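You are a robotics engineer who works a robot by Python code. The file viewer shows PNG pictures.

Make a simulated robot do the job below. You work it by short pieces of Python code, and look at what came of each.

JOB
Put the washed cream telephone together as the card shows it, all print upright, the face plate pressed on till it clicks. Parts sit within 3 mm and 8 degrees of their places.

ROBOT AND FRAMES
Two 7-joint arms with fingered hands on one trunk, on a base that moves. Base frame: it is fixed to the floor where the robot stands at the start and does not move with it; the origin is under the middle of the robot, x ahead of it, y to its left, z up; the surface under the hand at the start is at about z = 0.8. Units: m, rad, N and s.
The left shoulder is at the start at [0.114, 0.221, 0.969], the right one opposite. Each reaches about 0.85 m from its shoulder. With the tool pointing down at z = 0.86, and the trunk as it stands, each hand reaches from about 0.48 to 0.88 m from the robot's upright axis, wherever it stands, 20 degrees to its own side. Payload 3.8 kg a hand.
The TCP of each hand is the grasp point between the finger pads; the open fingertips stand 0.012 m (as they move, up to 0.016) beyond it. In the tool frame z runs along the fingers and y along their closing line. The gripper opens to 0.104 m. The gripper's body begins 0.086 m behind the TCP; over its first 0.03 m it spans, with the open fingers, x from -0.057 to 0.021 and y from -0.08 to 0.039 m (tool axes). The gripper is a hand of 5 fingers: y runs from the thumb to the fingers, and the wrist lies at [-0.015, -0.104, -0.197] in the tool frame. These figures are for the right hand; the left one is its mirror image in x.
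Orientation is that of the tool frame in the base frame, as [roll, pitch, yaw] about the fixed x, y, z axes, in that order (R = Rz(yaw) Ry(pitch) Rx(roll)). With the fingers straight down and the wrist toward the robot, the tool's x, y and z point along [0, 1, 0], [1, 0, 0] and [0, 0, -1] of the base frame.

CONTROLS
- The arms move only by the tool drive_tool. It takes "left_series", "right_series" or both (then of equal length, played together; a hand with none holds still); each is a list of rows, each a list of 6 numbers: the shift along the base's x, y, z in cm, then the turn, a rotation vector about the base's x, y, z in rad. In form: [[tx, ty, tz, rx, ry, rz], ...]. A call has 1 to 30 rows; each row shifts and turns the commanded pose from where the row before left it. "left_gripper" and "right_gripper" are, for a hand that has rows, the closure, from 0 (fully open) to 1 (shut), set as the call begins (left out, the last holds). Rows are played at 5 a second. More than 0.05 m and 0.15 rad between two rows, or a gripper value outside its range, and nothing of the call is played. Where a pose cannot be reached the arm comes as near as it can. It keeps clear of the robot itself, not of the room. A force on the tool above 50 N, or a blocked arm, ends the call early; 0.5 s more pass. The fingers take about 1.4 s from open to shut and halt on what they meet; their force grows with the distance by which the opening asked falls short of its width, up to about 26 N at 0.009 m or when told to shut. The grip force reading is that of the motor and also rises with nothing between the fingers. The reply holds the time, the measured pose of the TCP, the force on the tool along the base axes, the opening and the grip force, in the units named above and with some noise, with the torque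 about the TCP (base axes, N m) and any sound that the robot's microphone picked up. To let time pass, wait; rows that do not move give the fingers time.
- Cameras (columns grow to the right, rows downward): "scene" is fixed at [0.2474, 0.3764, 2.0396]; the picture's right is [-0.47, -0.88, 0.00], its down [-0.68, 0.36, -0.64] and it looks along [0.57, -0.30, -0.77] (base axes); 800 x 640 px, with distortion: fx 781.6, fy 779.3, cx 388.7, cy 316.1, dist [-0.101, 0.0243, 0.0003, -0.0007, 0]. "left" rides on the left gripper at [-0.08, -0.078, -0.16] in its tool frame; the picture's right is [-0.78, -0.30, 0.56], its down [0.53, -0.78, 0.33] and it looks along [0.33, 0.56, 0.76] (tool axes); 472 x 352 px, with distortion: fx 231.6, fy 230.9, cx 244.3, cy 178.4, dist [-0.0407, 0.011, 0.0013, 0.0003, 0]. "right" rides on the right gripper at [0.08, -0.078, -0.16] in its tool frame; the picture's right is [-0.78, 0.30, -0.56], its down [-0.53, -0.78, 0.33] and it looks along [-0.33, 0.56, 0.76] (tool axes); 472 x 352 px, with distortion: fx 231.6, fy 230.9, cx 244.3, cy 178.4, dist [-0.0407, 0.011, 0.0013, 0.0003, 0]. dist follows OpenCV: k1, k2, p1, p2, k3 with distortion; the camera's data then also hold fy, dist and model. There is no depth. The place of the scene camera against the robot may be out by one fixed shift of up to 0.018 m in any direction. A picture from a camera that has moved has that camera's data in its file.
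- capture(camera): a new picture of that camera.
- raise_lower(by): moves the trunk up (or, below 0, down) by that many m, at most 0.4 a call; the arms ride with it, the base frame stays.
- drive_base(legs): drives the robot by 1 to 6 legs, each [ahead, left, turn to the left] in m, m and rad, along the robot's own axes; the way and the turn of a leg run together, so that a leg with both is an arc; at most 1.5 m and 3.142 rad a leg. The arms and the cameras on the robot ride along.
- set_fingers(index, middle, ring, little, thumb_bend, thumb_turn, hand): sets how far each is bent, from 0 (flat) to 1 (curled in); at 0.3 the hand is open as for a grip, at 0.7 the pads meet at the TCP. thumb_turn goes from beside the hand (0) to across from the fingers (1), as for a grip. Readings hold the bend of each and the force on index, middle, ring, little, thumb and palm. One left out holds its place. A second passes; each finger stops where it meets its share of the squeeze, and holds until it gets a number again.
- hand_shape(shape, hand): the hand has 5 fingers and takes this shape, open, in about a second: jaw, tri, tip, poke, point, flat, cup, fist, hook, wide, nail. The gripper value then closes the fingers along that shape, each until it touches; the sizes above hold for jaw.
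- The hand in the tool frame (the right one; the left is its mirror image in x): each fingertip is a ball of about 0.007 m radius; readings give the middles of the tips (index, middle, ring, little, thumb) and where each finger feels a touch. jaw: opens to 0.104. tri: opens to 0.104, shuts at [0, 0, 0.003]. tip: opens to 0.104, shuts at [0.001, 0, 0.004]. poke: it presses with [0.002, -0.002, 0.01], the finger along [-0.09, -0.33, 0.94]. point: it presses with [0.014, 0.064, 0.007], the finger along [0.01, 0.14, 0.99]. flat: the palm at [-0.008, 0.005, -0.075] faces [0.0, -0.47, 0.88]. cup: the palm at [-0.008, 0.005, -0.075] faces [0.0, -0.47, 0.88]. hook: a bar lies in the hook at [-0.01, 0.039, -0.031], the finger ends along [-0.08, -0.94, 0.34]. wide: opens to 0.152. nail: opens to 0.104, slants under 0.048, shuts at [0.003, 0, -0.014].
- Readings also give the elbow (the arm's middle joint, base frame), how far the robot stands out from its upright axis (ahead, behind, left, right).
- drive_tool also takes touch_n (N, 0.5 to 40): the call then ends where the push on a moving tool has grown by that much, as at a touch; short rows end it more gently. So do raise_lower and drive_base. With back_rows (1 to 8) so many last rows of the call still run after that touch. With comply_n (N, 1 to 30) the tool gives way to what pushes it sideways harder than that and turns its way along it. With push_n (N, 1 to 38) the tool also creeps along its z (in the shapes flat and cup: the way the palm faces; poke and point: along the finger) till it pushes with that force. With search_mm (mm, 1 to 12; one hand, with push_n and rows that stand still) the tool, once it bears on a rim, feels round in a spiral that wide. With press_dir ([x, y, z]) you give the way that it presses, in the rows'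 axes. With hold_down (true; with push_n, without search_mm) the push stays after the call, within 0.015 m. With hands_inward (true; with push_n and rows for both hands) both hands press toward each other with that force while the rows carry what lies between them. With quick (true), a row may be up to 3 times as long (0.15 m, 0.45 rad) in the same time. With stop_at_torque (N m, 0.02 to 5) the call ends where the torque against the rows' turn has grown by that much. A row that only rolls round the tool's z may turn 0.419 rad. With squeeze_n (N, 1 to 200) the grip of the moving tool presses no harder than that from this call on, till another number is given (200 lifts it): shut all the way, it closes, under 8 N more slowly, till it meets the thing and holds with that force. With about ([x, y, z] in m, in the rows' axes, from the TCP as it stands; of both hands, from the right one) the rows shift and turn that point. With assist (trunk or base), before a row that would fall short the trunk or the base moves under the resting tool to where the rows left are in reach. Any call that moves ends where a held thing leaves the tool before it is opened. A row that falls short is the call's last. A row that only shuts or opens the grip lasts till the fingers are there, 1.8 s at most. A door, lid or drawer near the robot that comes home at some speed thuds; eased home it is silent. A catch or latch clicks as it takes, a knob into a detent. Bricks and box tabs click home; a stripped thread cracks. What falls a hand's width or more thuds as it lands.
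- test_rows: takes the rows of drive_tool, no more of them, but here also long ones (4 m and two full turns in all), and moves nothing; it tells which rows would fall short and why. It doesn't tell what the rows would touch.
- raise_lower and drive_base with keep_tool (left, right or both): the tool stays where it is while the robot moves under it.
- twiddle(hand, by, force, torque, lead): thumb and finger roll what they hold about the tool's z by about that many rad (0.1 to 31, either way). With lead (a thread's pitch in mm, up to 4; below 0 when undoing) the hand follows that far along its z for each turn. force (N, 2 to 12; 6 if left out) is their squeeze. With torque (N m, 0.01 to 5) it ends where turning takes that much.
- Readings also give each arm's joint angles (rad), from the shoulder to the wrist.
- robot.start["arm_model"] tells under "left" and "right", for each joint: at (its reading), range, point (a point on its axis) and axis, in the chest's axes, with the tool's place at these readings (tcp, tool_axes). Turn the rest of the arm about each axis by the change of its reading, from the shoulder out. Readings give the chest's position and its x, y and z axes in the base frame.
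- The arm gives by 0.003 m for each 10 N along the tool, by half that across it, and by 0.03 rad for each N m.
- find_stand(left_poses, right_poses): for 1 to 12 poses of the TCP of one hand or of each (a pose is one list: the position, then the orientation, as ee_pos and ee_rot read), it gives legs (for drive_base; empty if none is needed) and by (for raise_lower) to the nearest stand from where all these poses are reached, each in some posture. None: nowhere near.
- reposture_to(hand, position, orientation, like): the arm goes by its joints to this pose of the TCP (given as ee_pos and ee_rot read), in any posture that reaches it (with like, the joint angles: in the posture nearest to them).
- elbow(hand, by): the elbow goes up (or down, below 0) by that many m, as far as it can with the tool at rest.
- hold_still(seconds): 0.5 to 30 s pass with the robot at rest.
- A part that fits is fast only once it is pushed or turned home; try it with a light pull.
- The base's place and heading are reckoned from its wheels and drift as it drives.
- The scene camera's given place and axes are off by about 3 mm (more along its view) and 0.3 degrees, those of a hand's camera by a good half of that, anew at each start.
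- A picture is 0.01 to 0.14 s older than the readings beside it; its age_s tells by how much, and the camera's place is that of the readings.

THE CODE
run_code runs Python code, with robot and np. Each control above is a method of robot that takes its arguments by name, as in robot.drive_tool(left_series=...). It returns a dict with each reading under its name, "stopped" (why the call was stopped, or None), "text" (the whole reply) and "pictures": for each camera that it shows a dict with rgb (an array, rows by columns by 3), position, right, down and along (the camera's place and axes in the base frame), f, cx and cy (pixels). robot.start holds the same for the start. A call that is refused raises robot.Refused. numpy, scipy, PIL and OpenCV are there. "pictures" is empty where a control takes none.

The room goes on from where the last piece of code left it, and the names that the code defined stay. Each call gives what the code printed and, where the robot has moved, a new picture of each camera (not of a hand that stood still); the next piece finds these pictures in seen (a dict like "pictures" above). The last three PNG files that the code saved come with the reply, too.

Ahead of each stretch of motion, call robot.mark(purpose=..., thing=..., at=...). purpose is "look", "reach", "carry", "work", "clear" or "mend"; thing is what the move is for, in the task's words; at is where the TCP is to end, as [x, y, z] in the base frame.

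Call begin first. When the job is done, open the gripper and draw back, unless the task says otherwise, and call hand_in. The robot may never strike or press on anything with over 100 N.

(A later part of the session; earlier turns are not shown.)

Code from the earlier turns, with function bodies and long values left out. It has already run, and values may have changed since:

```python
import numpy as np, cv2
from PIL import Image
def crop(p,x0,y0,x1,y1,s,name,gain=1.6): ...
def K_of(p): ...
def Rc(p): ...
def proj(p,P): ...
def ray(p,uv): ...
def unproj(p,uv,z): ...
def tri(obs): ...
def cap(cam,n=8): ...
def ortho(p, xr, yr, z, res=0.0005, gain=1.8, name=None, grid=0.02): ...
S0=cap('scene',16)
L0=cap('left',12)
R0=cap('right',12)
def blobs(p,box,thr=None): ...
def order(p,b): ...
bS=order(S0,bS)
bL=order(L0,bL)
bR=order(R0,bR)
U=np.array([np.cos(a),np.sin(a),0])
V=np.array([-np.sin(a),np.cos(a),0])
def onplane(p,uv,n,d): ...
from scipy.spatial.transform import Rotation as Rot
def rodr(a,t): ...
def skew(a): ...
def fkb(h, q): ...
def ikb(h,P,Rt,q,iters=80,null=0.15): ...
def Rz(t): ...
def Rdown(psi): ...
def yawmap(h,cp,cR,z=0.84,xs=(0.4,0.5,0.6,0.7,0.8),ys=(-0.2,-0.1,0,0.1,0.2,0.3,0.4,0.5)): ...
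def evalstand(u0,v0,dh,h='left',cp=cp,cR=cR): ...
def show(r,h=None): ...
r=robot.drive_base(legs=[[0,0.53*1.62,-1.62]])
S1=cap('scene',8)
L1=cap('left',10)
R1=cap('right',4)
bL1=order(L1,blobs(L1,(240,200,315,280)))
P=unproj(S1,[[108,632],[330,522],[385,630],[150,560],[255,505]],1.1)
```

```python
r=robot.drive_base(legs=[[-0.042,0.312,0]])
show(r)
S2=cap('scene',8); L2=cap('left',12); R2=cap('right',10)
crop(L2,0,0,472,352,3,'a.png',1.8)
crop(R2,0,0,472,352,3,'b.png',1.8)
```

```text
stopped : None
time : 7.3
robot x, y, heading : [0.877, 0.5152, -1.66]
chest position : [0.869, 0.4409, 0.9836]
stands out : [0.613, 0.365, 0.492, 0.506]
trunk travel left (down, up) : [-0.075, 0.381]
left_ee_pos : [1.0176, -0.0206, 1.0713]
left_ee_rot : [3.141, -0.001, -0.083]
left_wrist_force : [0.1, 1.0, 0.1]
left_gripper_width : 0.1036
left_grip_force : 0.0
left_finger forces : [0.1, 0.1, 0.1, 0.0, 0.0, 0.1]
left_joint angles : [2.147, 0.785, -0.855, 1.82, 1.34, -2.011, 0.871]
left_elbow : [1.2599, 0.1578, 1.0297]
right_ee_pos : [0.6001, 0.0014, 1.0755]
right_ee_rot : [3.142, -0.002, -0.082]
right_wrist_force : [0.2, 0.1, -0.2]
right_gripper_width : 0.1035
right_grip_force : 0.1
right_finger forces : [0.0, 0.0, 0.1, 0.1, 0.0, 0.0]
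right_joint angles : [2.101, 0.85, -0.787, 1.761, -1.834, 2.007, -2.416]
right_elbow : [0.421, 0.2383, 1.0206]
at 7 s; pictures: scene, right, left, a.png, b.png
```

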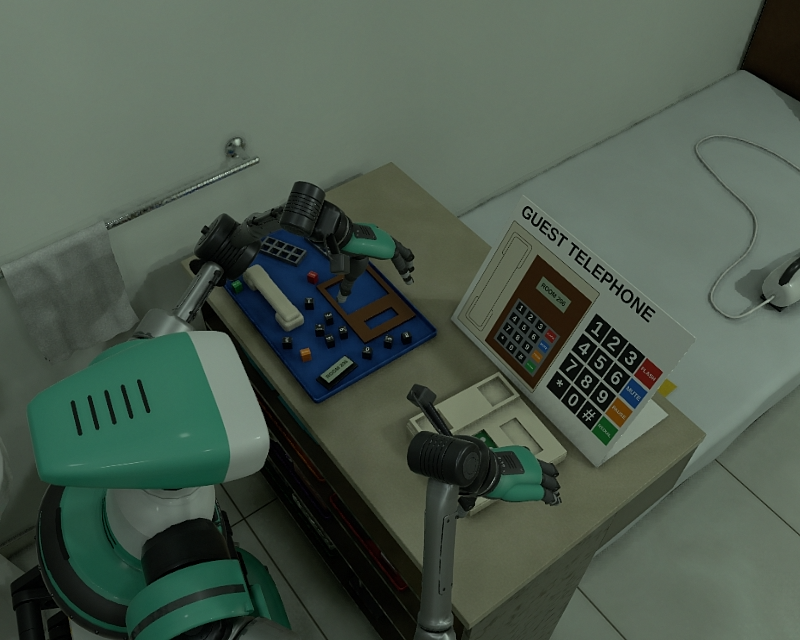

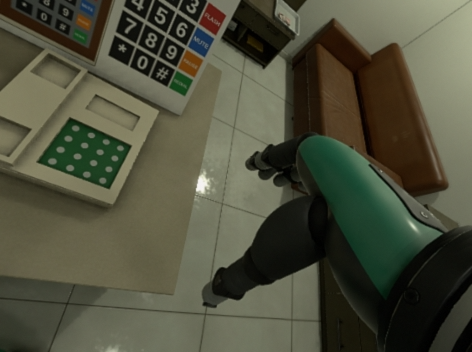

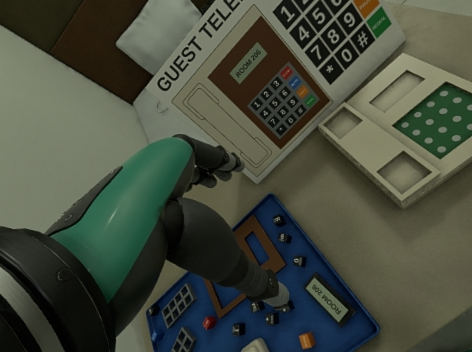

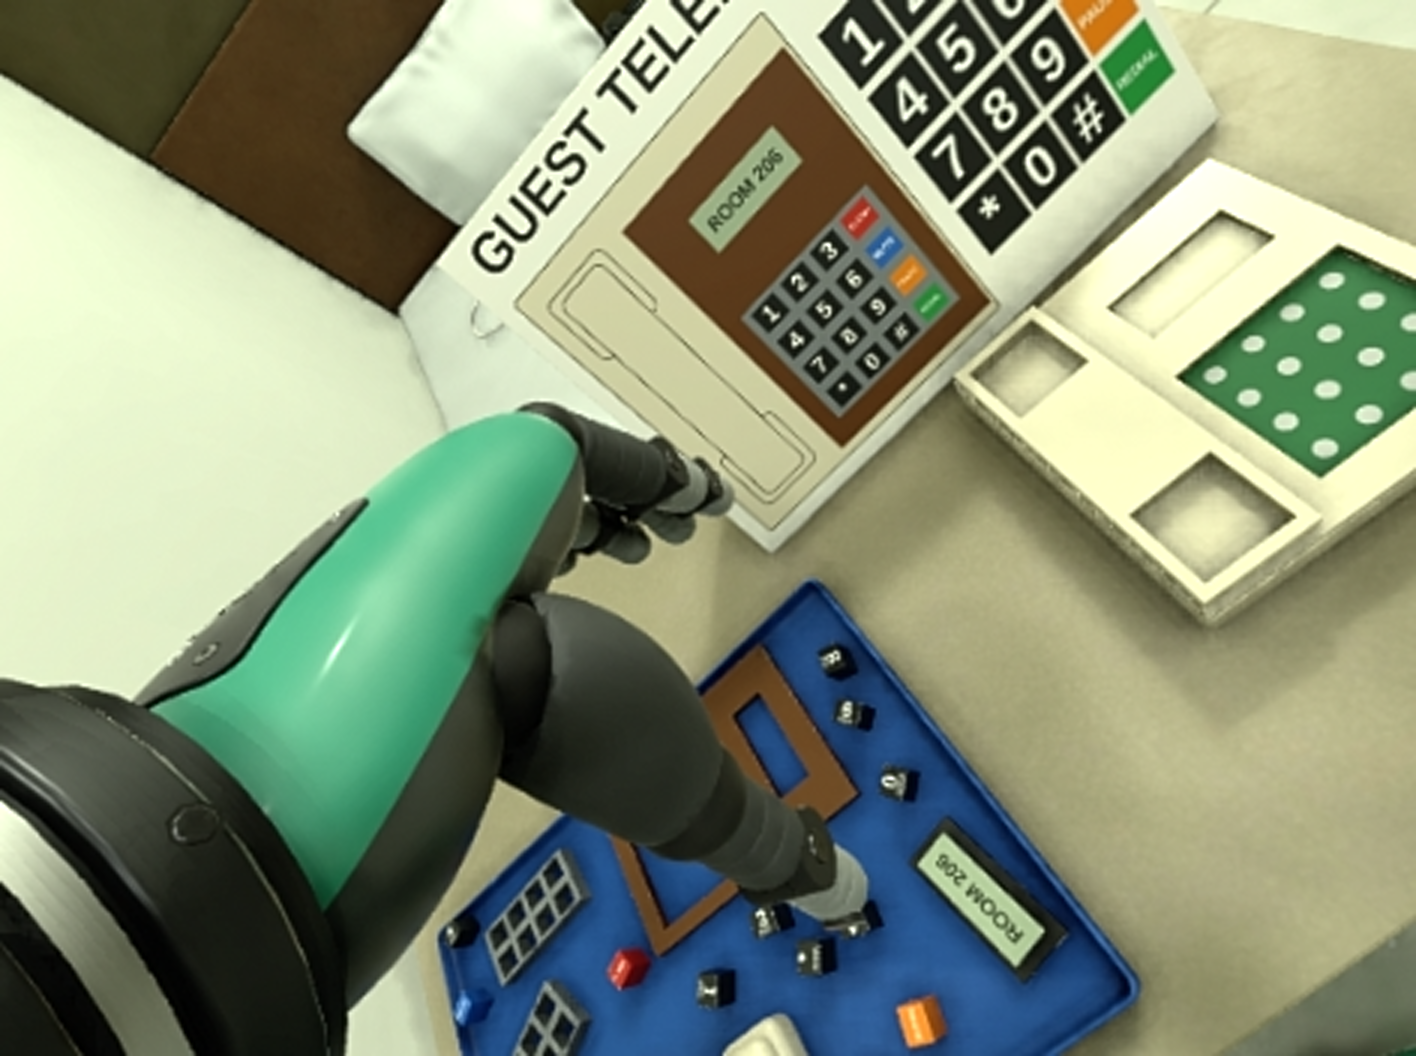

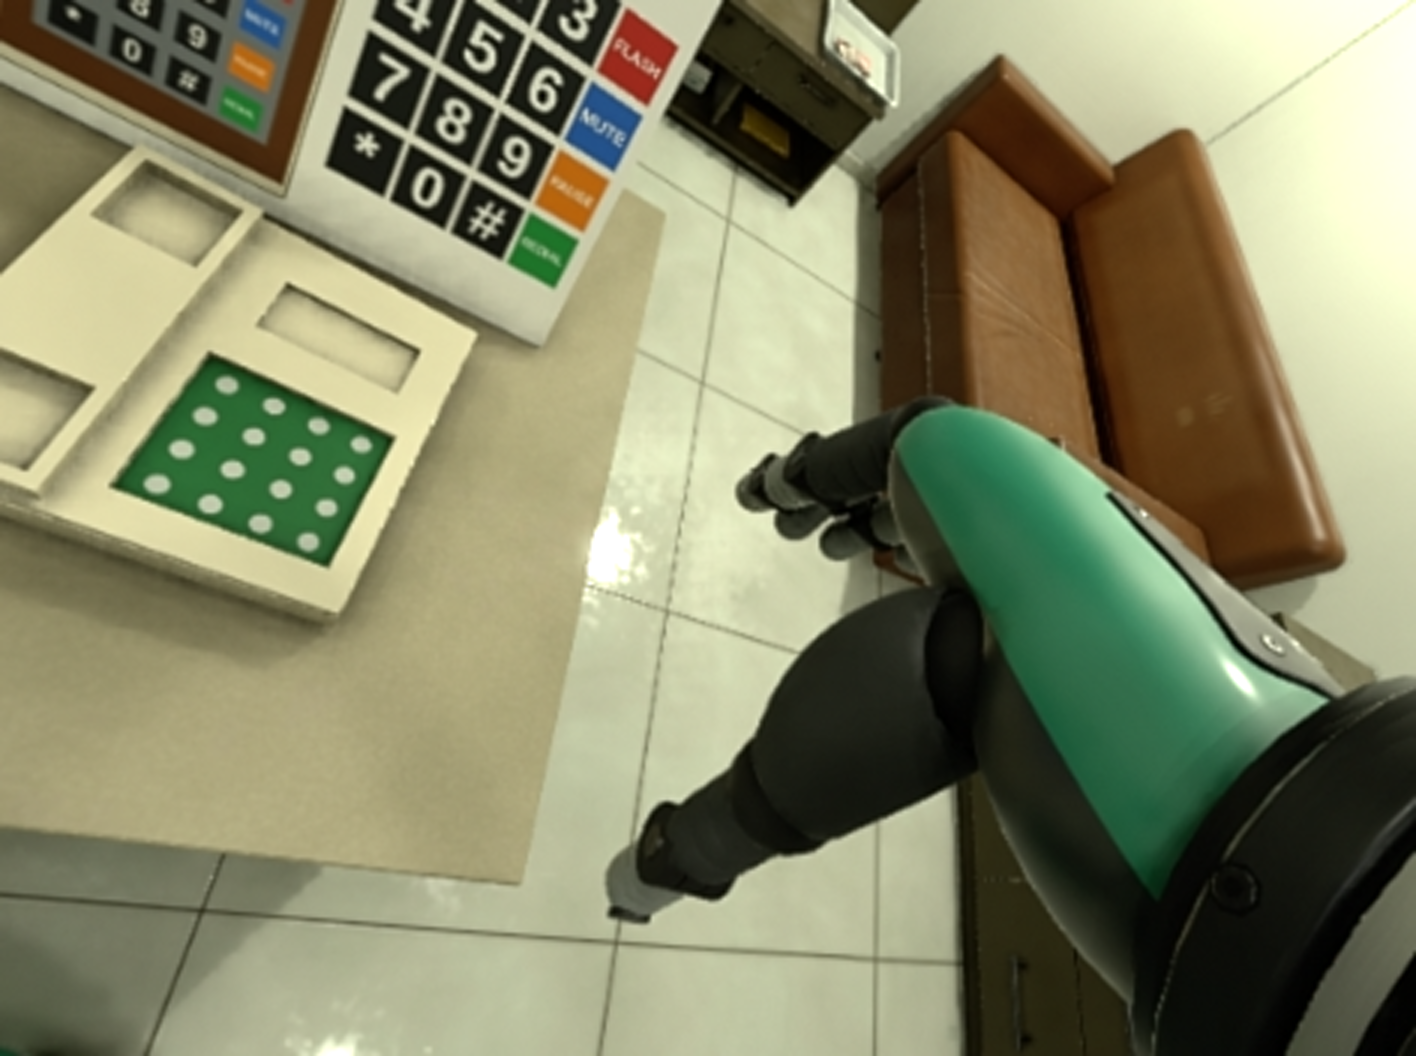

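```python
def cap(cam,n=8):
    ps=[robot.capture(camera=cam)['pictures'][cam] for i in range(n)]
    p=dict(ps[-1]); p['rgb']=np.mean([q['rgb'].astype(np.float32) for q in ps],0)
    for k in ('position','right','down','along'): p[k]=np.mean([q[k] for q in ps],0)
    p['sd']=(np.std([q['position'] for q in ps],0),np.std([q['along'] for q in ps],0)); p['cam']=cam
    return p
L2=cap('left',12);R2=cap('right',12)
print(L2['sd'],R2['sd'])
print({k:L2[k] for k in ('position','right','down','along')})
def view(p,box,s,name,gain=1.5,pts=None,lines=None,step=10,gamma=1.0):
    x0,y0,x1,y1=box
    M=np.array([[1/s,0,x0+0.5/s-0.5],[0,1/s,y0+0.5/s-0.5]])
    im=cv2.warpAffine(p['rgb'].astype(np.float32),M,(int((x1-x0)*s),int((y1-y0)*s)),flags=cv2.INTER_CUBIC|cv2.WARP_INVERSE_MAP)
    im=np.ascontiguousarray((255*np.clip(im*gain/255,0,1)**gamma).astype(np.uint8))
    T=lambda uv:(np.asarray(uv)-[x0,y0]+0.5)*s-0.5
    if step:
        for x in range(-(-x0//step)*step,x1,step):
            c=int(round(T([x,0])[0]));cv2.line(im,(c,0),(c,6),(255,255,0),1);cv2.putText(im,str(x),(c-12,18),0,0.35,(255,255,0),1)
        for y in range(-(-y0//step)*step,y1,step):
            c=int(round(T([0,y])[1]));cv2.line(im,(0,c),(6,c),(255,255,0),1);cv2.putText(im,str(y),(8,c+4),0,0.35,(255,255,0),1)
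    if pts is not None:
        for q in T(np.reshape(pts,(-1,2))): cv2.circle(im,tuple(int(round(v*16)) for v in q),24,(255,0,255),-1,cv2.LINE_AA,4)
    if lines is not None:
        for l in lines:
            cv2.polylines(im,[np.round(T(l)*16).astype(np.int32)],False,(255,0,255),1,cv2.LINE_AA,4)
    if name: Image.fromarray(im).save(name)
    return im
view(R2,(0,40,170,220),7,'a.png');view(L2,(310,45,472,215),7,'b.png',1.3);view(L2,(135,185,390,352),5,'c.png',2.2)
```

```text
(array([0., 0., 0.]), array([0., 0., 0.])) (array([0., 0., 0.]), array([0., 0., 0.]))
{'position': array([0.9451, 0.0644, 1.232 ]), 'right': array([-0.7489,  0.3598, -0.5566]), 'down': array([ 0.5968,  0.7314, -0.3301]), 'along': array([ 0.2883, -0.5793, -0.7624])}
at 7 s; pictures: a.png, b.png, c.png
```

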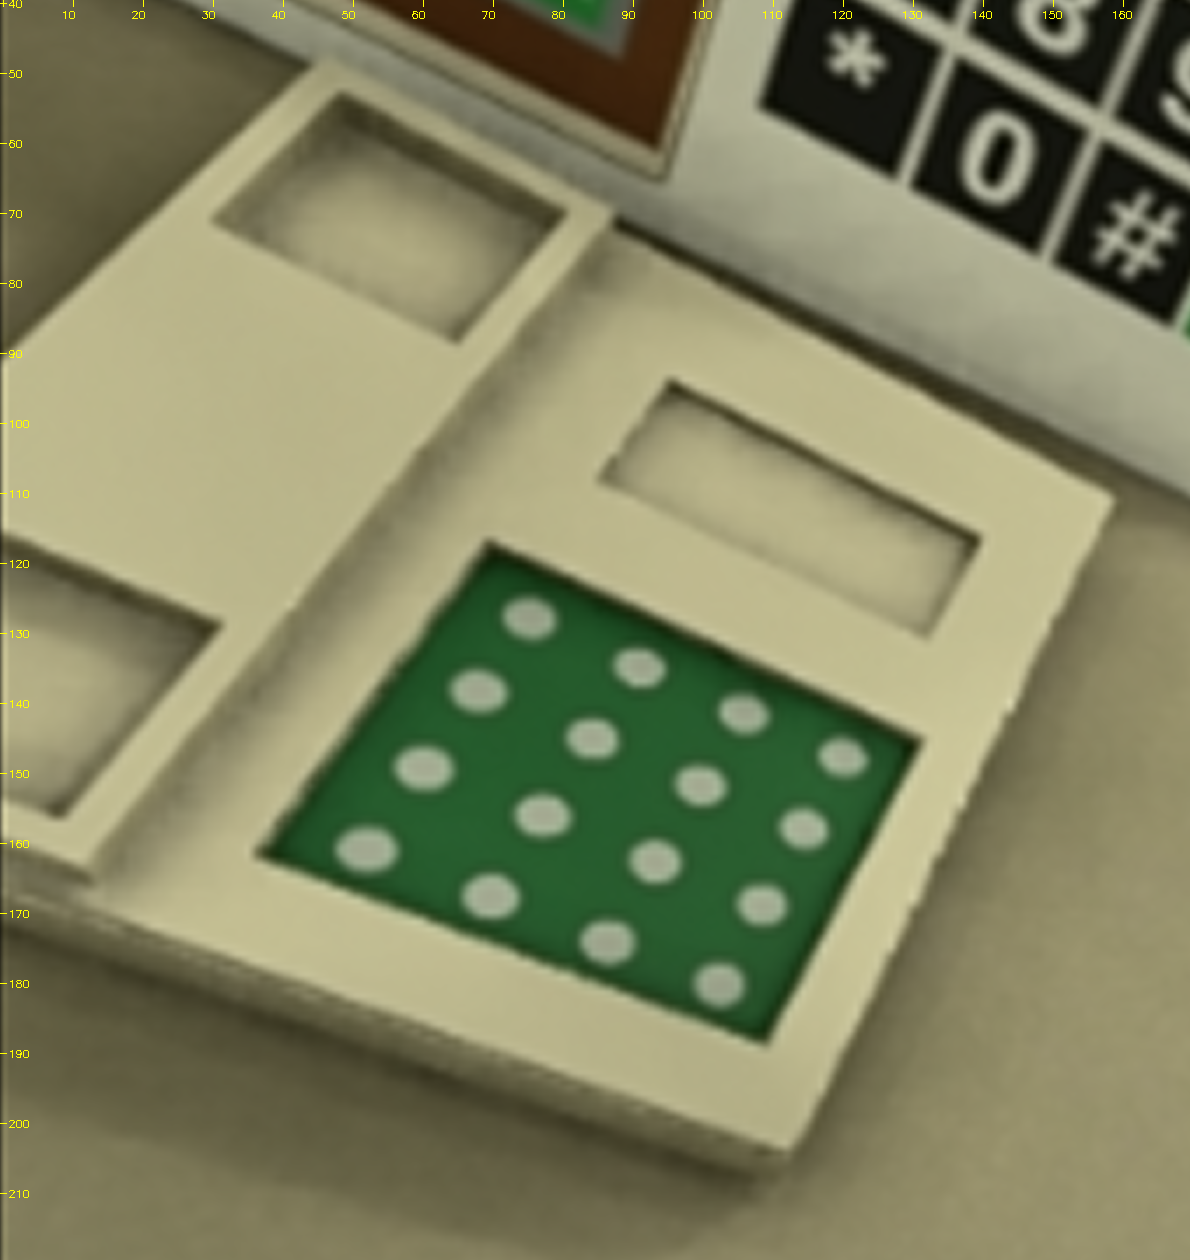

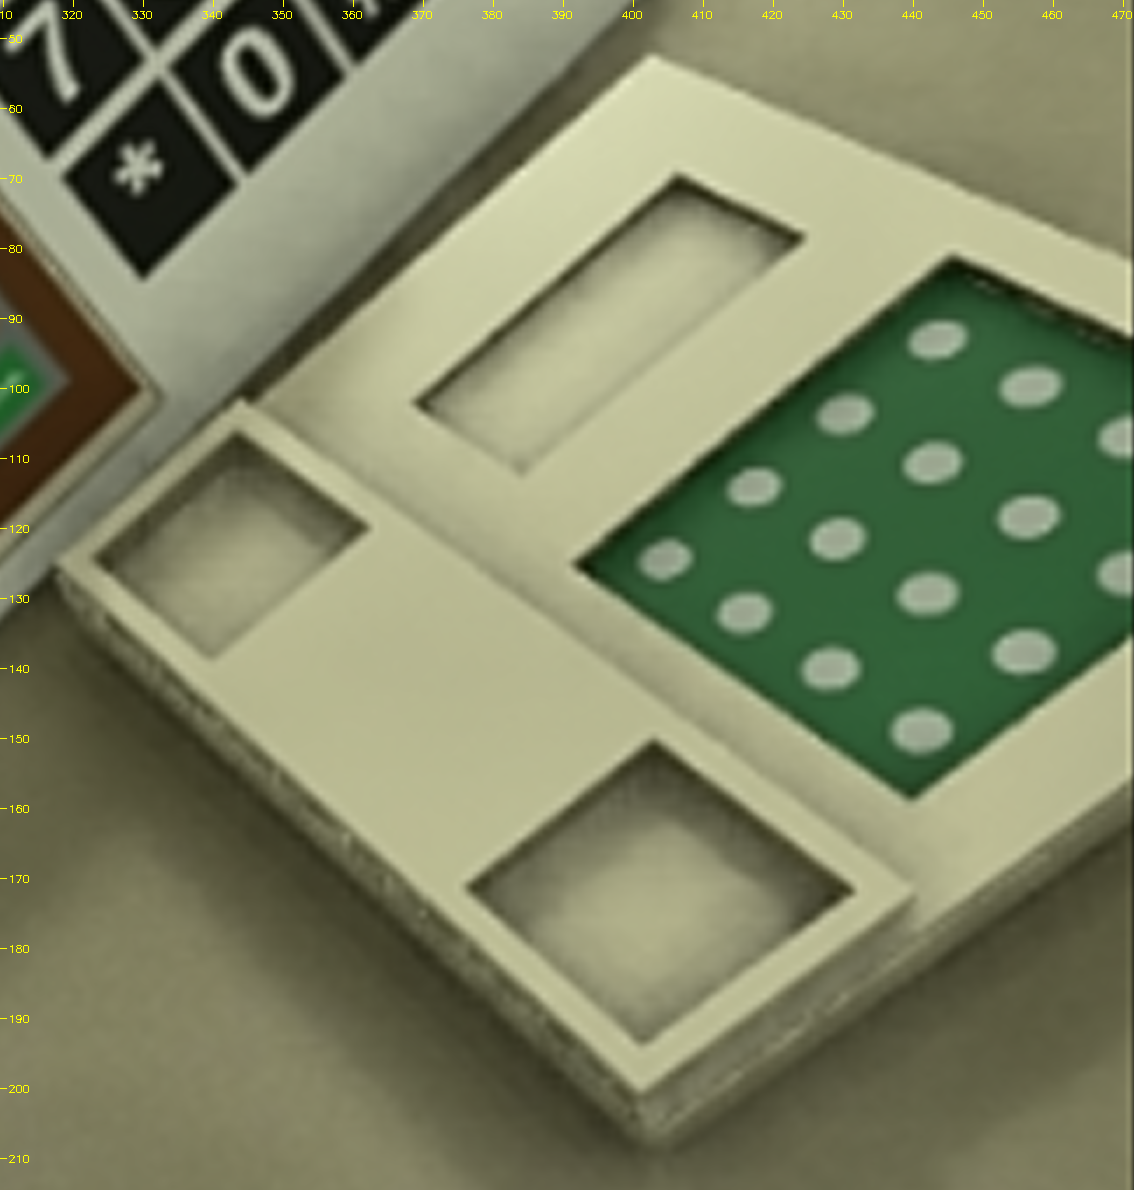

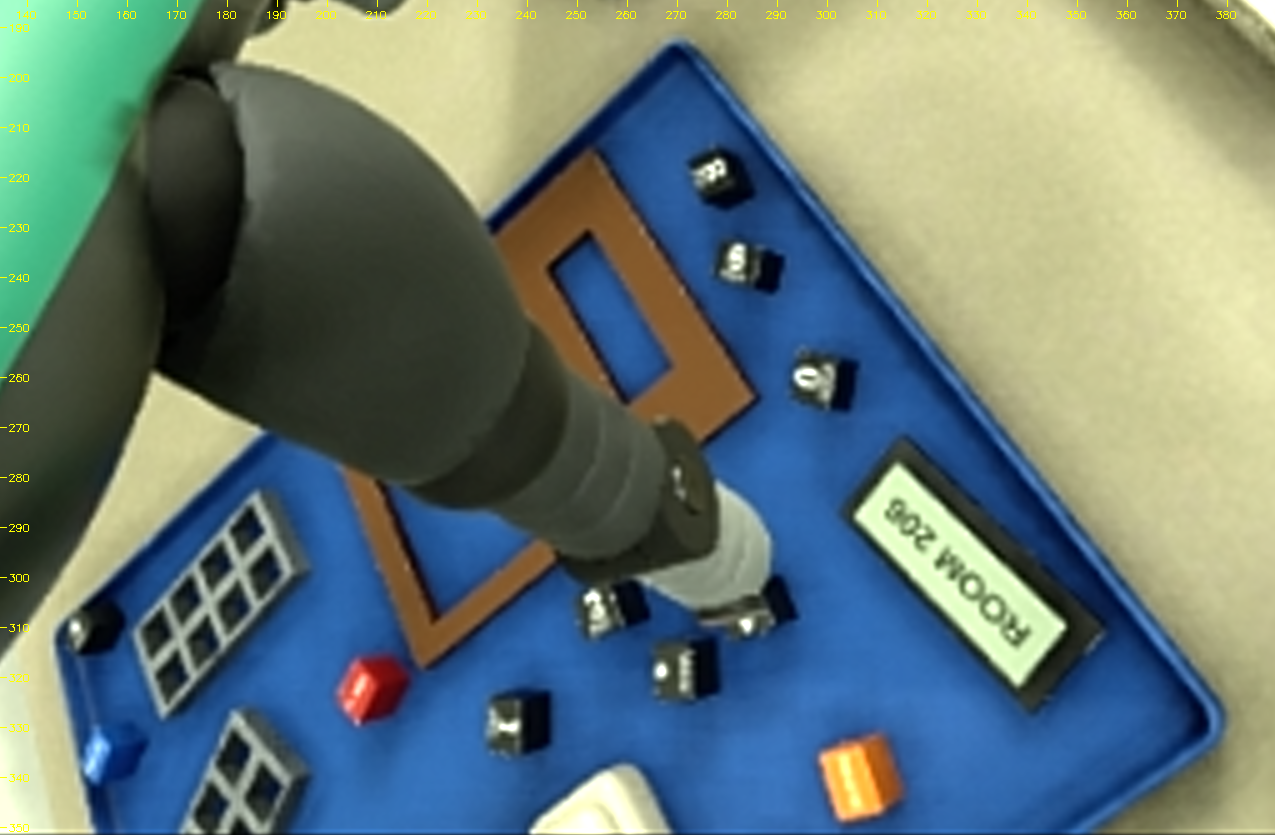

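```python
rows=[]
for i in range(4):
    r=robot.hold_still(seconds=0.5)
    p=robot.capture(camera='left')['pictures']['left']
    Rt=Rot.from_euler('xyz',r['left_ee_rot']).as_matrix()
    print(r['time'],r['left_ee_pos'],r['left_ee_rot'],p['position'],p['along'],p['down'],Rt.T@(p['position']-r['left_ee_pos']),r['robot x, y, heading'],r['chest position'],r['left_wrist_force'])
print(type(r['left_ee_pos']),repr(r['left_ee_pos'][0]),repr(r['left_joint angles'][0]),repr(p['position'][0]))
print(r['text'])
```

```text
7.8 [1.0179, -0.0204, 1.0714] [-3.14, -0.001, -0.083] [0.9449 0.0641 1.2319] [ 0.2886 -0.5808 -0.7612] [ 0.5969  0.7308 -0.3314] [-0.0796 -0.0784 -0.1605] [0.8766, 0.5152, -1.66] [0.8687, 0.4401, 0.9831] [0.3, 0.3, 0.1]
8.3 [1.0177, -0.0204, 1.0714] [-3.14, -0.001, -0.083] [0.9447 0.064  1.2319] [ 0.2886 -0.5808 -0.7612] [ 0.5969  0.7308 -0.3313] [-0.0796 -0.0783 -0.1605] [0.8766, 0.5152, -1.66] [0.8686, 0.44, 0.9831] [0.2, -0.8, 0.6]
8.9 [1.0177, -0.0205, 1.0714] [-3.14, -0.001, -0.083] [0.9447 0.064  1.2318] [ 0.2886 -0.5808 -0.7612] [ 0.5969  0.7308 -0.3313] [-0.0796 -0.0784 -0.1604] [0.8766, 0.5152, -1.66] [0.8686, 0.44, 0.9831] [-0.4, 0.4, 0.0]
9.4 [1.0177, -0.0205, 1.0714] [-3.14, -0.001, -0.083] [0.9447 0.064  1.2318] [ 0.2886 -0.5808 -0.7612] [ 0.5969  0.7308 -0.3313] [-0.0796 -0.0784 -0.1604] [0.8766, 0.5152, -1.66] [0.8686, 0.44, 0.9831] [-0.6, -0.2, -0.1]
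<class 'list'> 1.0177 2.147 np.float64(0.9447)
time: 9.4
left_ee_pos: [1.0177, -0.0205, 1.0714]
left_ee_rot: [-3.14, -0.001, -0.083]
left_wrist_force: [-0.6, -0.2, -0.1]
left_mean force: [-0.36, -0.19, -0.21]
left_ft_torque: [-0.01, -0.04, 0.01]
left_gripper_width: 0.1036
left_grip_force: 0.0
left_shape: jaw
left_bend: [0.3, 0.3, 0.3, 0.3, 0.3, 0.97]
left_finger forces: [0.0, 0.1, 0.1, 0.0, 0.1, 0.0]
left_fingertips: [[-0.0061, 0.0584, 0.0031], [0.0106, 0.0591, 0.0035], [0.0283, 0.0592, -0.0002], [0.044, 0.0571, -0.0179], [0.0004, -0.0586, 0.0015]]
left_joint angles: [2.147, 0.785, -0.855, 1.82, 1.34, -2.011, 0.871]
left_elbow: [1.2559, 0.1574, 1.0307]
right_ee_pos: [0.5987, 0.0003, 1.0758]
right_ee_rot: [-3.14, -0.002, -0.082]
right_wrist_force: [-0.2, 0.4, 0.5]
right_mean force: [-0.05, 0.31, 0.22]
right_ft_torque: [0.02, -0.03, 0.0]
right_gripper_width: 0.1035
right_grip_force: 0.1
right_shape: jaw
right_bend: [0.3, 0.3, 0.3, 0.3, 0.3, 0.97]
right_finger forces: [0.0, 0.1, 0.0, 0.0, 0.0, 0.0]
right_fingertips: [[0.0061, 0.0581, 0.0035], [-0.0105, 0.059, 0.0041], [-0.028, 0.0593, -0.0003], [-0.0431, 0.0571, -0.0194], [-0.0003, -0.059, 0.002]]
right_joint angles: [2.101, 0.85, -0.787, 1.761, -1.834, 2.007, -2.416]
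right_elbow: [0.4222, 0.2387, 1.0222]
trunk travel left (down, up): [-0.075, 0.381]
robot x, y, heading: [0.8766, 0.5152, -1.66]
stands out: [0.613, 0.365, 0.491, 0.506]
chest position: [0.8686, 0.44, 0.9831]
chest axes: [[-0.0759, -0.9263, -0.3689], [0.9967, -0.0817, 0.0], [-0.0301, -0.3677, 0.9295]]
at 9 s; pictures: scene
```

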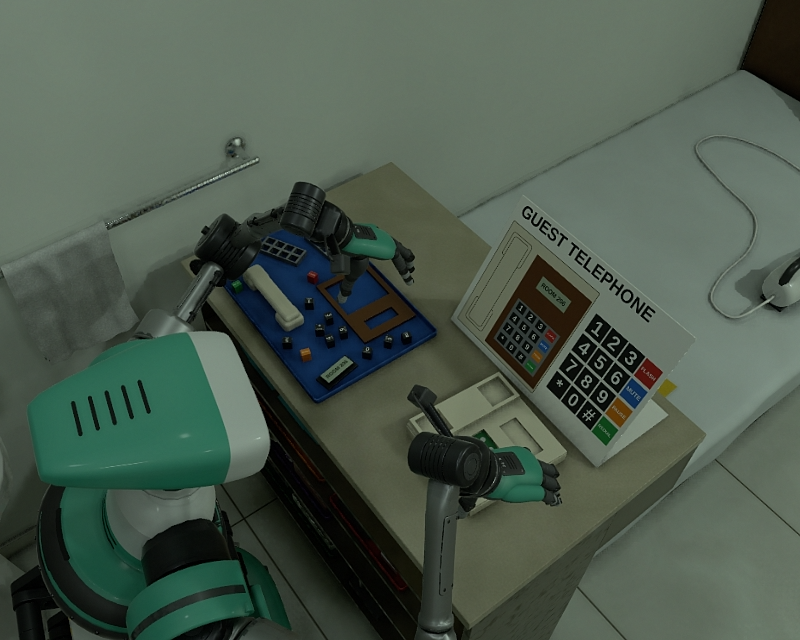

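```python
L2=cap('left',12);R2=cap('right',12)
fR=lambda x,y:[(x+.5)/7-.5,(y+.5)/7-.5+40]; fL=lambda x,y:[(x+.5)/7-.5+310,(y+.5)/7-.5+45]
pairs=dict(kTL=((487,541),(574,565)),kTR=((923,738),(953,255)),kBL=((255,853),(912,800)),dTL=((668,378),(413,402)),dTR=((982,537),(677,174)),dBR=((930,638),(805,237)),dBL=((598,480),(522,476)),bTR=((1115,497),(652,54)),cTR=((614,210),(241,398)),cBR=((90,865),(915,888)),cTL=((325,60),(55,562)),p1TL=((342,92),(92,557)),p1TR=((568,210),(237,432)),p1BR=((457,343),(370,526)),p1BL=((212,219),(212,659)),p2TR=((222,623),(653,740)),p2BR=((60,817),(855,890)))
bR2=order(R2,blobs(R2,(30,110,140,195)))
PP={k:tri([(R2,fR(*v[0])),(L2,fL(*v[1]))]) for k,v in pairs.items()}
dl=[(665,559),(754,487),(845,414),(938,340)]
D=[tri([(R2,bR2[4*i]),(L2,fL(*dl[i]))]) for i in range(4)]+[tri([(R2,bR2[3]),(L2,fL(922,731))])]
for d in D: print(d)
dots=unproj(R2,bR2,np.mean([d[0][2] for d in D])); c0=dots.mean(0)
ex=(dots[12:]-dots[:4]).mean(0); print(c0,np.linalg.norm(ex)/3,np.linalg.norm((dots[0::4]-dots[3::4]).mean(0))/3)
yawp=np.arctan2(ex[1],ex[0]); print(np.degrees(yawp))
for k,(P,e) in PP.items(): print(k,P,np.round(1000*Rz(yawp).T@(P-c0),1),round(e[0]*1000,2))
```

```text
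(array([ 0.8038, -0.1219,  0.8359]), [0.0008787803808806915, 0.0008787803808806578])
(array([ 0.7802, -0.1237,  0.8361]), [0.0009295214553151261, 0.0009295214553152023])
(array([ 0.7567, -0.1254,  0.8361]), [0.0009202413954338101, 0.0009202413954337092])
(array([ 0.7333, -0.1271,  0.836 ]), [0.0010323299699990895, 0.0010323299699991082])
(array([ 0.7988, -0.0571,  0.8354]), [0.0011573267021262796, 0.0011573267021262538])
[ 0.7659 -0.0933  0.8359] 0.02359151285185904 0.021637859875449066
-175.51759288364448
kTL [ 0.8184 -0.1327  0.8393] [-49.2  43.3   3.4] 0.99
kTR [ 0.7191 -0.1399  0.8407] [50.3 42.7  4.7] 1.21
kBL [ 0.8114 -0.0456  0.8389] [-49.1 -44.    3. ] 1.35
dTL [ 0.8132 -0.1959  0.8408] [-39.1 105.9   4.8] 0.78
dTR [ 0.7342 -0.2021  0.8408] [ 40.2 105.9   4.9] 0.91
dBR [ 0.7308 -0.1671  0.8394] [40.8 70.8  3.5] 1.26
dBL [ 0.8101 -0.1609  0.839 ] [-38.8  70.8   3.1] 1.25
bTR [ 0.7121 -0.2372  0.8402] [ 64.9 139.3   4.3] 1.27
cTR [ 0.8427 -0.2231  0.852 ] [-66.4 135.4  16.1] 1.07
cBR [ 0.827  -0.0281  0.8493] [-66.  -60.3  13.4] 1.13
cTL [ 0.9054 -0.2188  0.8505] [-129.2  136.    14.6] 0.39
p1TL [ 0.8976 -0.2121  0.8517] [-122.   128.6   15.7] 0.78
p1TR [ 0.8495 -0.2158  0.8516] [-73.7 128.6  15.6] 1.36
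p1BR [ 0.8452 -0.1672  0.852 ] [-73.3  79.9  16.1] 0.94
p1BL [ 0.8934 -0.1639  0.8522] [-121.5   80.3   16.3] 1.12
p2TR [ 0.8389 -0.0822  0.8509] [-73.7  -5.4  15. ] 1.1
p2BR [ 0.835  -0.0334  0.8514] [-73.6 -54.4  15.5] 1.23
at 9 s; pictures: none, as the robot has not moved
```

```python
from scipy.optimize import least_squares
from scipy.ndimage import map_coordinates, gaussian_filter1d
for p,c,s in [(S0,'scene',2),(L0,'left',0),(R0,'right',0),(L1,'left',1),(L2,'left',2),(R2,'right',2)]: p['cam']=c;p['set']=s
def corr(p,d,drift=None):
    R=Rc(p); q=dict(p)
    pos=p['position']+R.T@d[:3]; R=Rot.from_rotvec(d[3:]).as_matrix()@R
    if drift is not None:
        Q=Rz(drift[2]); o=np.array([0.77,-0.09,0]); pos=Q@(pos-o)+o+[drift[0],drift[1],0]; R=R@Q.T
    q['position']=pos;q['right'],q['down'],q['along']=R
    return q
def edges(p,segs,w=1.5,sub=5.0,ming=4.0,mask=None,trim=1.5):
    """segs: list of (A,B,pol) pol: None or rgb direction of change from left of A->B side (model outside) ; returns (iseg,t,uv,normal,strength)"""
    out=[];im=p['rgb'];H,W=im.shape[:2];ss=np.arange(-w-1,w+1.01,0.125)
    for k,sg in enumerate(segs):
        A,B=np.asarray(sg[0]),np.asarray(sg[1]);ab=proj(p,[A,B]);Ln=np.linalg.norm(ab[1]-ab[0])
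        if Ln<2*trim+2 or Ln>2000: continue
        n=max(1,int((Ln-2*trim)/sub));te=np.linspace(trim/Ln,1-trim/Ln,n+1)
        for i in range(n):
            ts=np.linspace(te[i],te[i+1],9);uv=proj(p,A+ts[:,None]*(B-A));c=uv[4]
            if uv.min()<w+2 or uv[:,0].max()>W-w-3 or uv[:,1].max()>H-w-3: continue
            if mask is not None and mask[int(round(c[1])),int(round(c[0]))]: continue
            d=uv[-1]-uv[0];d/=np.linalg.norm(d);nn=np.array([d[1],-d[0]])
            g=(uv[:,None,:]+ss[None,:,None]*nn).astype(np.float32)
            pr=cv2.remap(im,g[...,0],g[...,1],cv2.INTER_CUBIC).mean(0)
            gr=gaussian_filter1d(pr,3,axis=0,order=1,mode='nearest')*8
            if len(sg)>2 and sg[2] is not None:
                # sg[2]=(point on the side that has the colour, colour direction)
                sgn=np.sign((proj(p,A+ts[4]*(B-A)+np.asarray(sg[2][0]))-c)@nn); col=np.asarray(sg[2][1],float)
                m=sgn*gr@(col/np.linalg.norm(col))
            else: m=np.linalg.norm(gr,axis=1)
            j=8+np.argmax(m[8:-8])
            if j<=8 or j>=len(ss)-9 or m[j]<ming: continue
            off=0.5*(m[j-1]-m[j+1])/(m[j-1]-2*m[j]+m[j+1]-1e-9)
            out.append((k,ts[4],c+nn*(ss[j]+off*0.125),nn,m[j]))
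    return out
def eres(p,segs,E):
    if not E: return np.zeros(0)
    A=np.array([segs[e[0]][0] for e in E]);B=np.array([segs[e[0]][1] for e in E]);t=np.array([e[1] for e in E])[:,None]
    return ((proj(p,A+t*(B-A))-np.array([e[2] for e in E]))*np.array([e[3] for e in E])).sum(1)
def rect(x0,x1,y0,y1,z,col=None,inside=True):
    c=[np.array(v,float) for v in [(x0,y0,z),(x1,y0,z),(x1,y1,z),(x0,y1,z)]]
    ins=[(0,1,0),(-1,0,0),(0,-1,0),(1,0,0)]
    return [(c[i],c[(i+1)%4],None if col is None else (np.array(ins[i])*0.001*(1 if inside else -1),col)) for i in range(4)]
def place(segs,R,t): return [(R@s[0]+t,R@s[1]+t,None if s[2] is None else (R@s[2][0],s[2][1])) for s in segs]
def drawsegs(p,segs): return [proj(p,s[0]+np.linspace(0,1,8)[:,None]*(s[1]-s[0])) for s in segs]
PD=dict(px=24.,py=22.,kx=50.5,ky=45.,h1=4.5,dy=90.,dx2=40.5,dy2=18.,bx=66.,by0=-62.,by1=140.,cx0=-131.,cx1=-67.,cy0=-62.,cy1=138.,h2=16.,qx0=-124.,qx1=-75.,q1=-55.,q2=-5.5,q3=81.5,q4=131.)
def phone_segs(D):
    d={k:v/1000 for k,v in D.items()};dark=(-1,-1,-1)
    s=rect(-d['kx'],d['kx'],-d['ky'],d['ky'],d['h1'],dark)+rect(-d['dx2'],d['dx2'],d['dy']-d['dy2'],d['dy']+d['dy2'],d['h1'],dark)
    s+=rect(d['qx0'],d['qx1'],d['q1'],d['q2'],d['h2'],dark)+rect(d['qx0'],d['qx1'],d['q3'],d['q4'],d['h2'],dark)
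    s+=rect(d['cx0'],d['cx1'],d['cy0'],d['cy1'],d['h2'],dark,False)
    s+=rect(d['cx1'],d['bx'],d['by0'],d['by1'],d['h1'],dark,False)[:3]
    return s
def phone_dots(D): return np.array([[(i-1.5)*D['px'],(1.5-j)*D['py'],0] for i in range(4) for j in range(4)])/1000
def handmask(p):
    # coarse mask of the own hand (jaw, open) in the left picture; mirrored for right
    m=np.zeros((352,472),np.uint8)
    poly=np.array([(0,222),(45,228),(110,160),(150,135),(185,128),(250,150),(248,185),(215,195),(250,245),(295,285),(295,315),(245,308),(165,268),(150,310),(120,352),(0,352)])
    if p['cam']=='right': poly=np.c_[488-poly[:,0],poly[:,1]]
    cv2.fillPoly(m,[poly.astype(np.int32)],1); return m
bL2=np.full((16,2),np.nan)
def refine_dots(p,uv,rad):
    out=[]
    for c in uv:
        ok=True
        for it in range(3):
            x0,y0=int(round(c[0])),int(round(c[1]));k=int(rad+2)
            if x0-k<0 or y0-k<0 or x0+k>=p['rgb'].shape[1] or y0+k>=p['rgb'].shape[0]: ok=False;break
            im=p['rgb'][y0-k:y0+k+1,x0-k:x0+k+1,0];yy,xx=np.mgrid[y0-k:y0+k+1,x0-k:x0+k+1];rr=np.hypot(xx-c[0],yy-c[1])
            lo=np.median(im[(rr>rad)&(rr<rad+1.5)]);hi=im[rr<1.5].mean();w=np.clip(((im-lo)/(hi-lo)-0.25)/0.5,0,1)*(rr<=rad)
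            c=np.array([(w*xx).sum(),(w*yy).sum()])/w.sum()
        out.append(c if ok else [np.nan,np.nan])
    return np.array(out)
bL2=refine_dots(L2,proj(L2,dots),5.5)
views=[(S0,bS),(L0,bL),(R0,bR),(L1,bL1),(L2,bL2),(R2,bR2)]
names=list(PD)
def unpack(x):
    return dict(left=x[0:6],right=x[6:12],scene=x[12:18]),{0:x[18:21],1:x[21:24],2:None},x[24:28],dict(zip(names,x[28:28+len(names)]))
x0=np.r_[np.zeros(24),0.766,-0.093,0.83,yawp,[PD[k] for k in names]]
sig=np.r_[[.002]*3,[.003]*3,[.002]*3,[.003]*3,[.011]*3,[.005]*3,[.01,.01,.03]*2,[1]*4,[3.]*len(names)]
Es=[[] for v in views]
def res(x,full=False):
    C,Dr,ph,D=unpack(x);sg=place(phone_segs(D),Rz(ph[3]),ph[:3]);dt=phone_dots(D)@Rz(ph[3]).T+ph[:3];o=[]
    for (p,b),E in zip(views,Es):
        q=corr(p,C[p['cam']],Dr[p['set']]);e=(proj(q,dt)-b);o.append(e[~np.isnan(e)]/0.15);o.append(eres(q,sg,E)/0.4)
    if full: return o
    return np.r_[np.concatenate(o),(x-x0)/sig]
x=least_squares(res,x0,x_scale=sig,loss='soft_l1').x
for w in (2.5,1.5,1.2):
    C,Dr,ph,D=unpack(x);sg=place(phone_segs(D),Rz(ph[3]),ph[:3])
    Es=[edges(corr(p,C[p['cam']],Dr[p['set']]),sg,w=w,sub=8,ming=12,mask=None if p['cam']=='scene' else handmask(p)) for p,b in views]
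    so=least_squares(res,x,x_scale=sig,loss='soft_l1');x=so.x
C,Dr,ph,D=unpack(x);print(C,Dr,ph,{k:round(v,2) for k,v in D.items()},sep='\n')
print([round(float(np.sqrt(np.mean(o**2))),2) for o in res(x,True)])
print(np.sqrt(np.diag(np.linalg.inv(so.jac.T@so.jac)))[:32])
sg=place(phone_segs(D),Rz(ph[3]),ph[:3])
view(R2,(0,40,170,220),7,'a.png',lines=drawsegs(corr(R2,C['right']),sg));view(S0,(395,360,580,520),7,'b.png',lines=drawsegs(corr(S0,C['scene']),sg))
```

```text
{'left': array([-0.0007, -0.001 ,  0.0008,  0.0024, -0.0012, -0.0011]), 'right': array([-0.0001,  0.0018, -0.0011,  0.0024, -0.0037,  0.0011]), 'scene': array([0.0156, 0.003 , 0.0106, 0.0003, 0.0016, 0.0093])}
{0: array([0.0012, 0.0007, 0.0121]), 1: array([-0.0017,  0.0008, -0.0021]), 2: None}
[ 0.7648 -0.0938  0.8294 -3.0642]
{'px': np.float64(23.97), 'py': np.float64(21.96), 'kx': np.float64(50.71), 'ky': np.float64(44.62), 'h1': np.float64(5.49), 'dy': np.float64(89.9), 'dx2': np.float64(40.56), 'dy2': np.float64(18.66), 'bx': np.float64(64.9), 'by0': np.float64(-65.64), 'by1': np.float64(142.12), 'cx0': np.float64(-131.72), 'cx1': np.float64(-67.78), 'cy0': np.float64(-61.79), 'cy1': np.float64(137.9), 'h2': np.float64(17.53), 'qx0': np.float64(-124.59), 'qx1': np.float64(-74.81), 'q1': np.float64(-54.83), 'q2': np.float64(-5.07), 'q3': np.float64(80.9), 'q4': np.float64(130.74)}
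[0.28, 0.17, 0.33, 0.18, 0.41, 0.3, 0.31, 0.42, 0.49, 0.21, 0.41, 0.39]
[0.0018 0.0018 0.0017 0.0017 0.0016 0.0019 0.0016 0.0019 0.0017 0.0019 0.0017 0.0021 0.0043 0.0045 0.0067 0.0029 0.003  0.0025 0.0032 0.0028 0.0013 0.0021
 0.0008 0.0019 0.0017 0.002  0.0032 0.0025 0.1552 0.1427 0.3367 0.2972]
at 9 s; pictures: a.png, b.png
```

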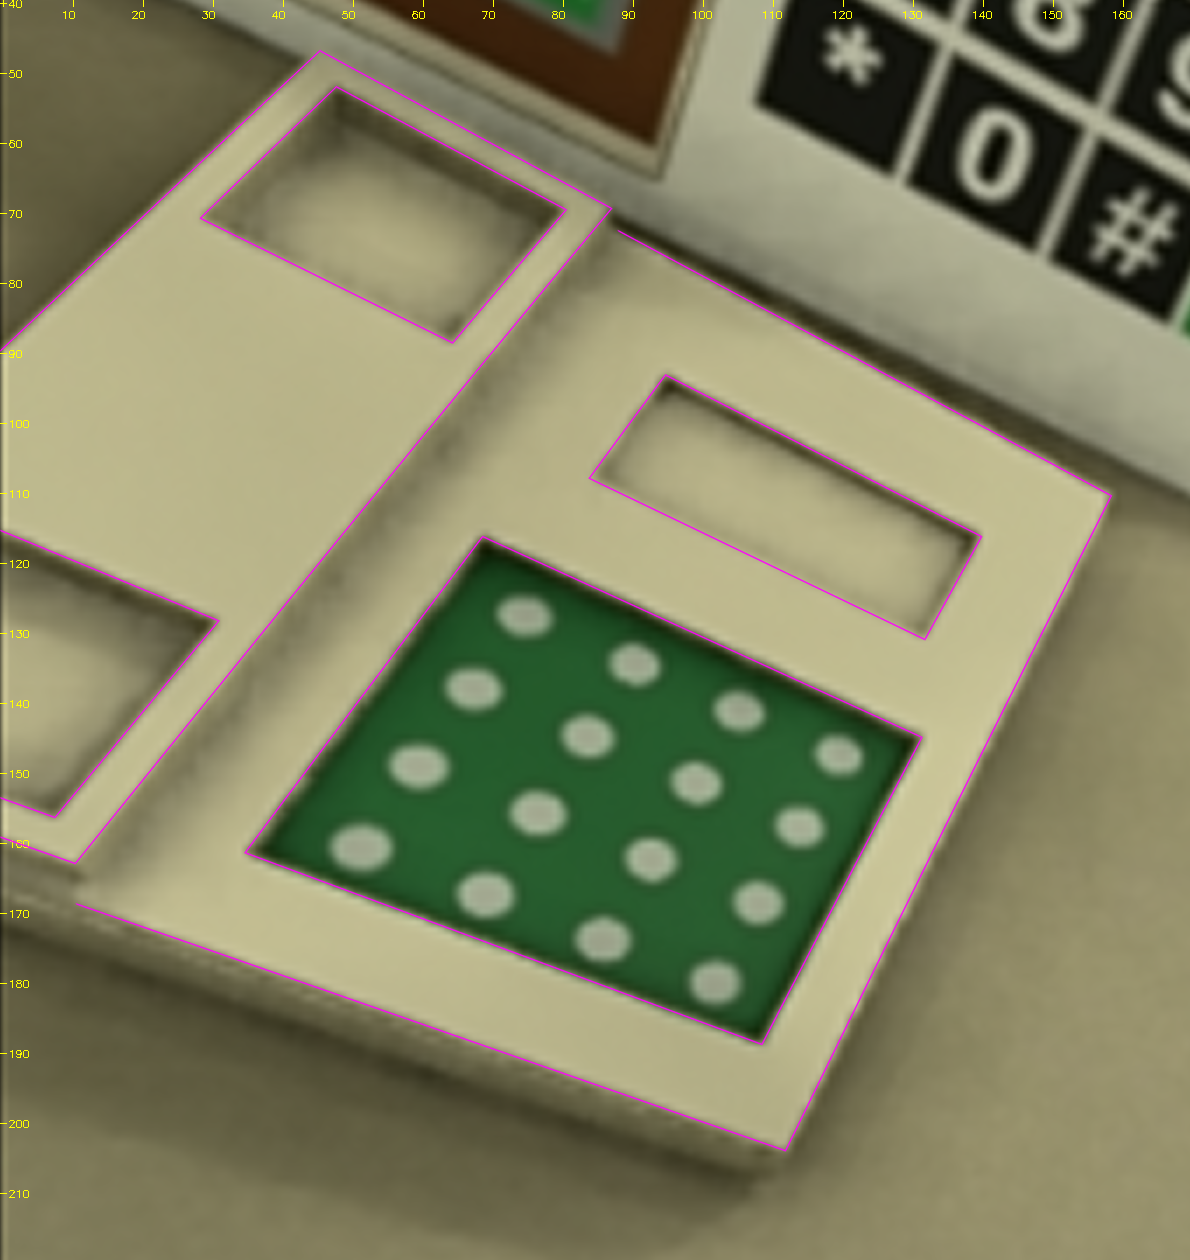

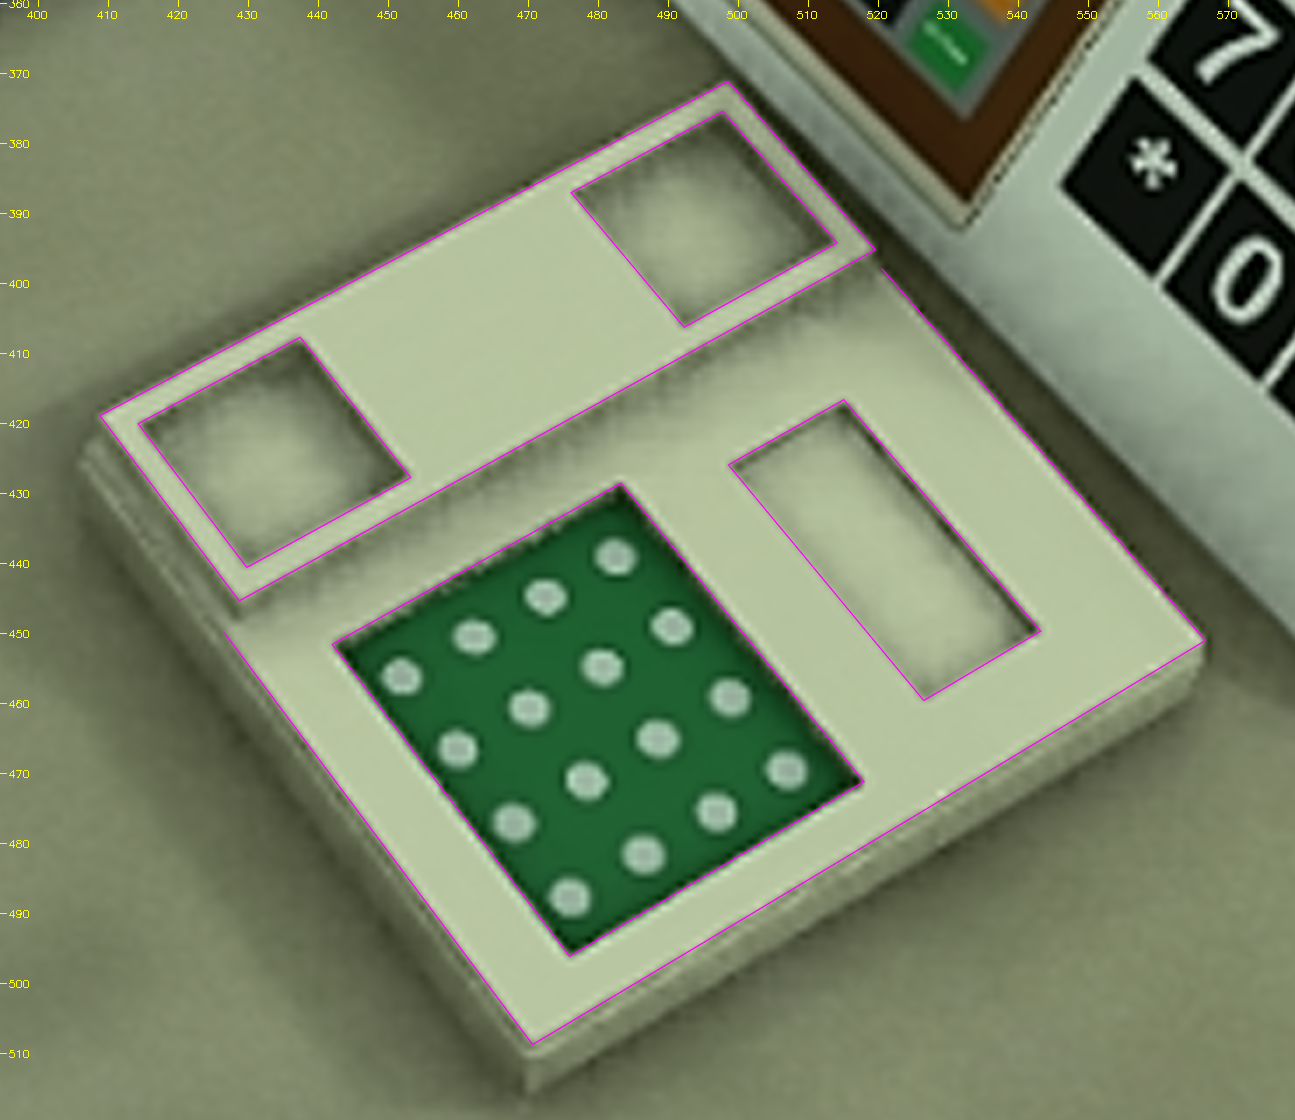

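```python
CAL=dict(C); PH=ph.copy(); PD=dict(D)
def cc(p): return corr(p,CAL[p['cam']],Dr.get(p.get('set',2)))
Sc=cc(S0);L2c=cc(L2)
fS=lambda x,y:[(x+.5)/5-.5+190,(y+.5)/5-.5+190]; fL2=lambda x,y:[(x+.5)/5-.5+135,(y+.5)/5-.5+185]
for k,(s_,l_) in dict(frB1=((788,302),(262,490)),frB2=((716,351),(298,570)),frB3=((571,232),(165,715)),frB4=((643,187),(135,637)),pl1=((1130,628),(592,150)),pl2=((875,762),(757,397)),pl3=((634,483),(424,667)),d1=((776,829),(897,460)),d2=((820,864),(853,510)) ,d3=((695,965),(1066,630)),k0=((886,797),(813,381)),kor=((578,806),(848,780)),kred=((612,421),(360,690))).items():
    print(k,tri([(Sc,fS(*s_)),(L2c,fL2(*l_))]))
im=ortho(Sc,(1.0,1.52),(-0.2,0.2),0.825,res=0.0004,name='a.png',grid=0.02,gain=2.2)
im=ortho(L2c,(1.0,1.52),(-0.2,0.2),0.825,res=0.0004,name='b.png',grid=0.02,gain=2.2)
```

```text
frB1 (array([ 1.4044, -0.1427,  0.7575]), [0.0009673214702504991, 0.0009673214702506063])
frB2 (array([ 1.3424, -0.0793,  0.8111]), [0.0010210451098604273, 0.0010210451098600427])
frB3 (array([ 1.4367, -0.0528,  0.815 ]), [0.0003663177807774295, 0.0003663177807770332])
frB4 (array([ 1.4442, -0.0909,  0.819 ]), [0.00022468114362022784, 0.0002246811436201583])
pl1 (array([ 1.1233, -0.164 ,  0.8118]), [2.259232795673631e-05, 2.25923279570737e-05])
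pl2 (array([ 1.1012, -0.0376,  0.822 ]), [5.753076233014093e-06, 5.753076233078158e-06])
pl3 (array([ 1.2849, -0.0159,  0.8152]), [0.0004253592349308745, 0.00042535923493107995])
d1 (array([1.0556, 0.0168, 0.8666]), [0.0075816309632198075, 0.007581630963219775])
d2 (array([ 1.0999, -0.0028,  0.778 ]), [0.00787212703614889, 0.007872127036148936])
d3 (array([1.0454, 0.066 , 0.8216]), [0.0003083127461303883, 0.00030831274613047884])
k0 (array([ 1.0757, -0.0298,  0.8335]), [0.00015298757367415505, 0.00015298757367408997])
kor (array([1.1269, 0.0766, 0.8315]), [0.0006295085514168728, 0.000629508551416971])
kred (array([ 1.3128, -0.0189,  0.8244]), [0.001018245574151101, 0.0010182455741512117])
at 9 s; pictures: a.png, b.png
```

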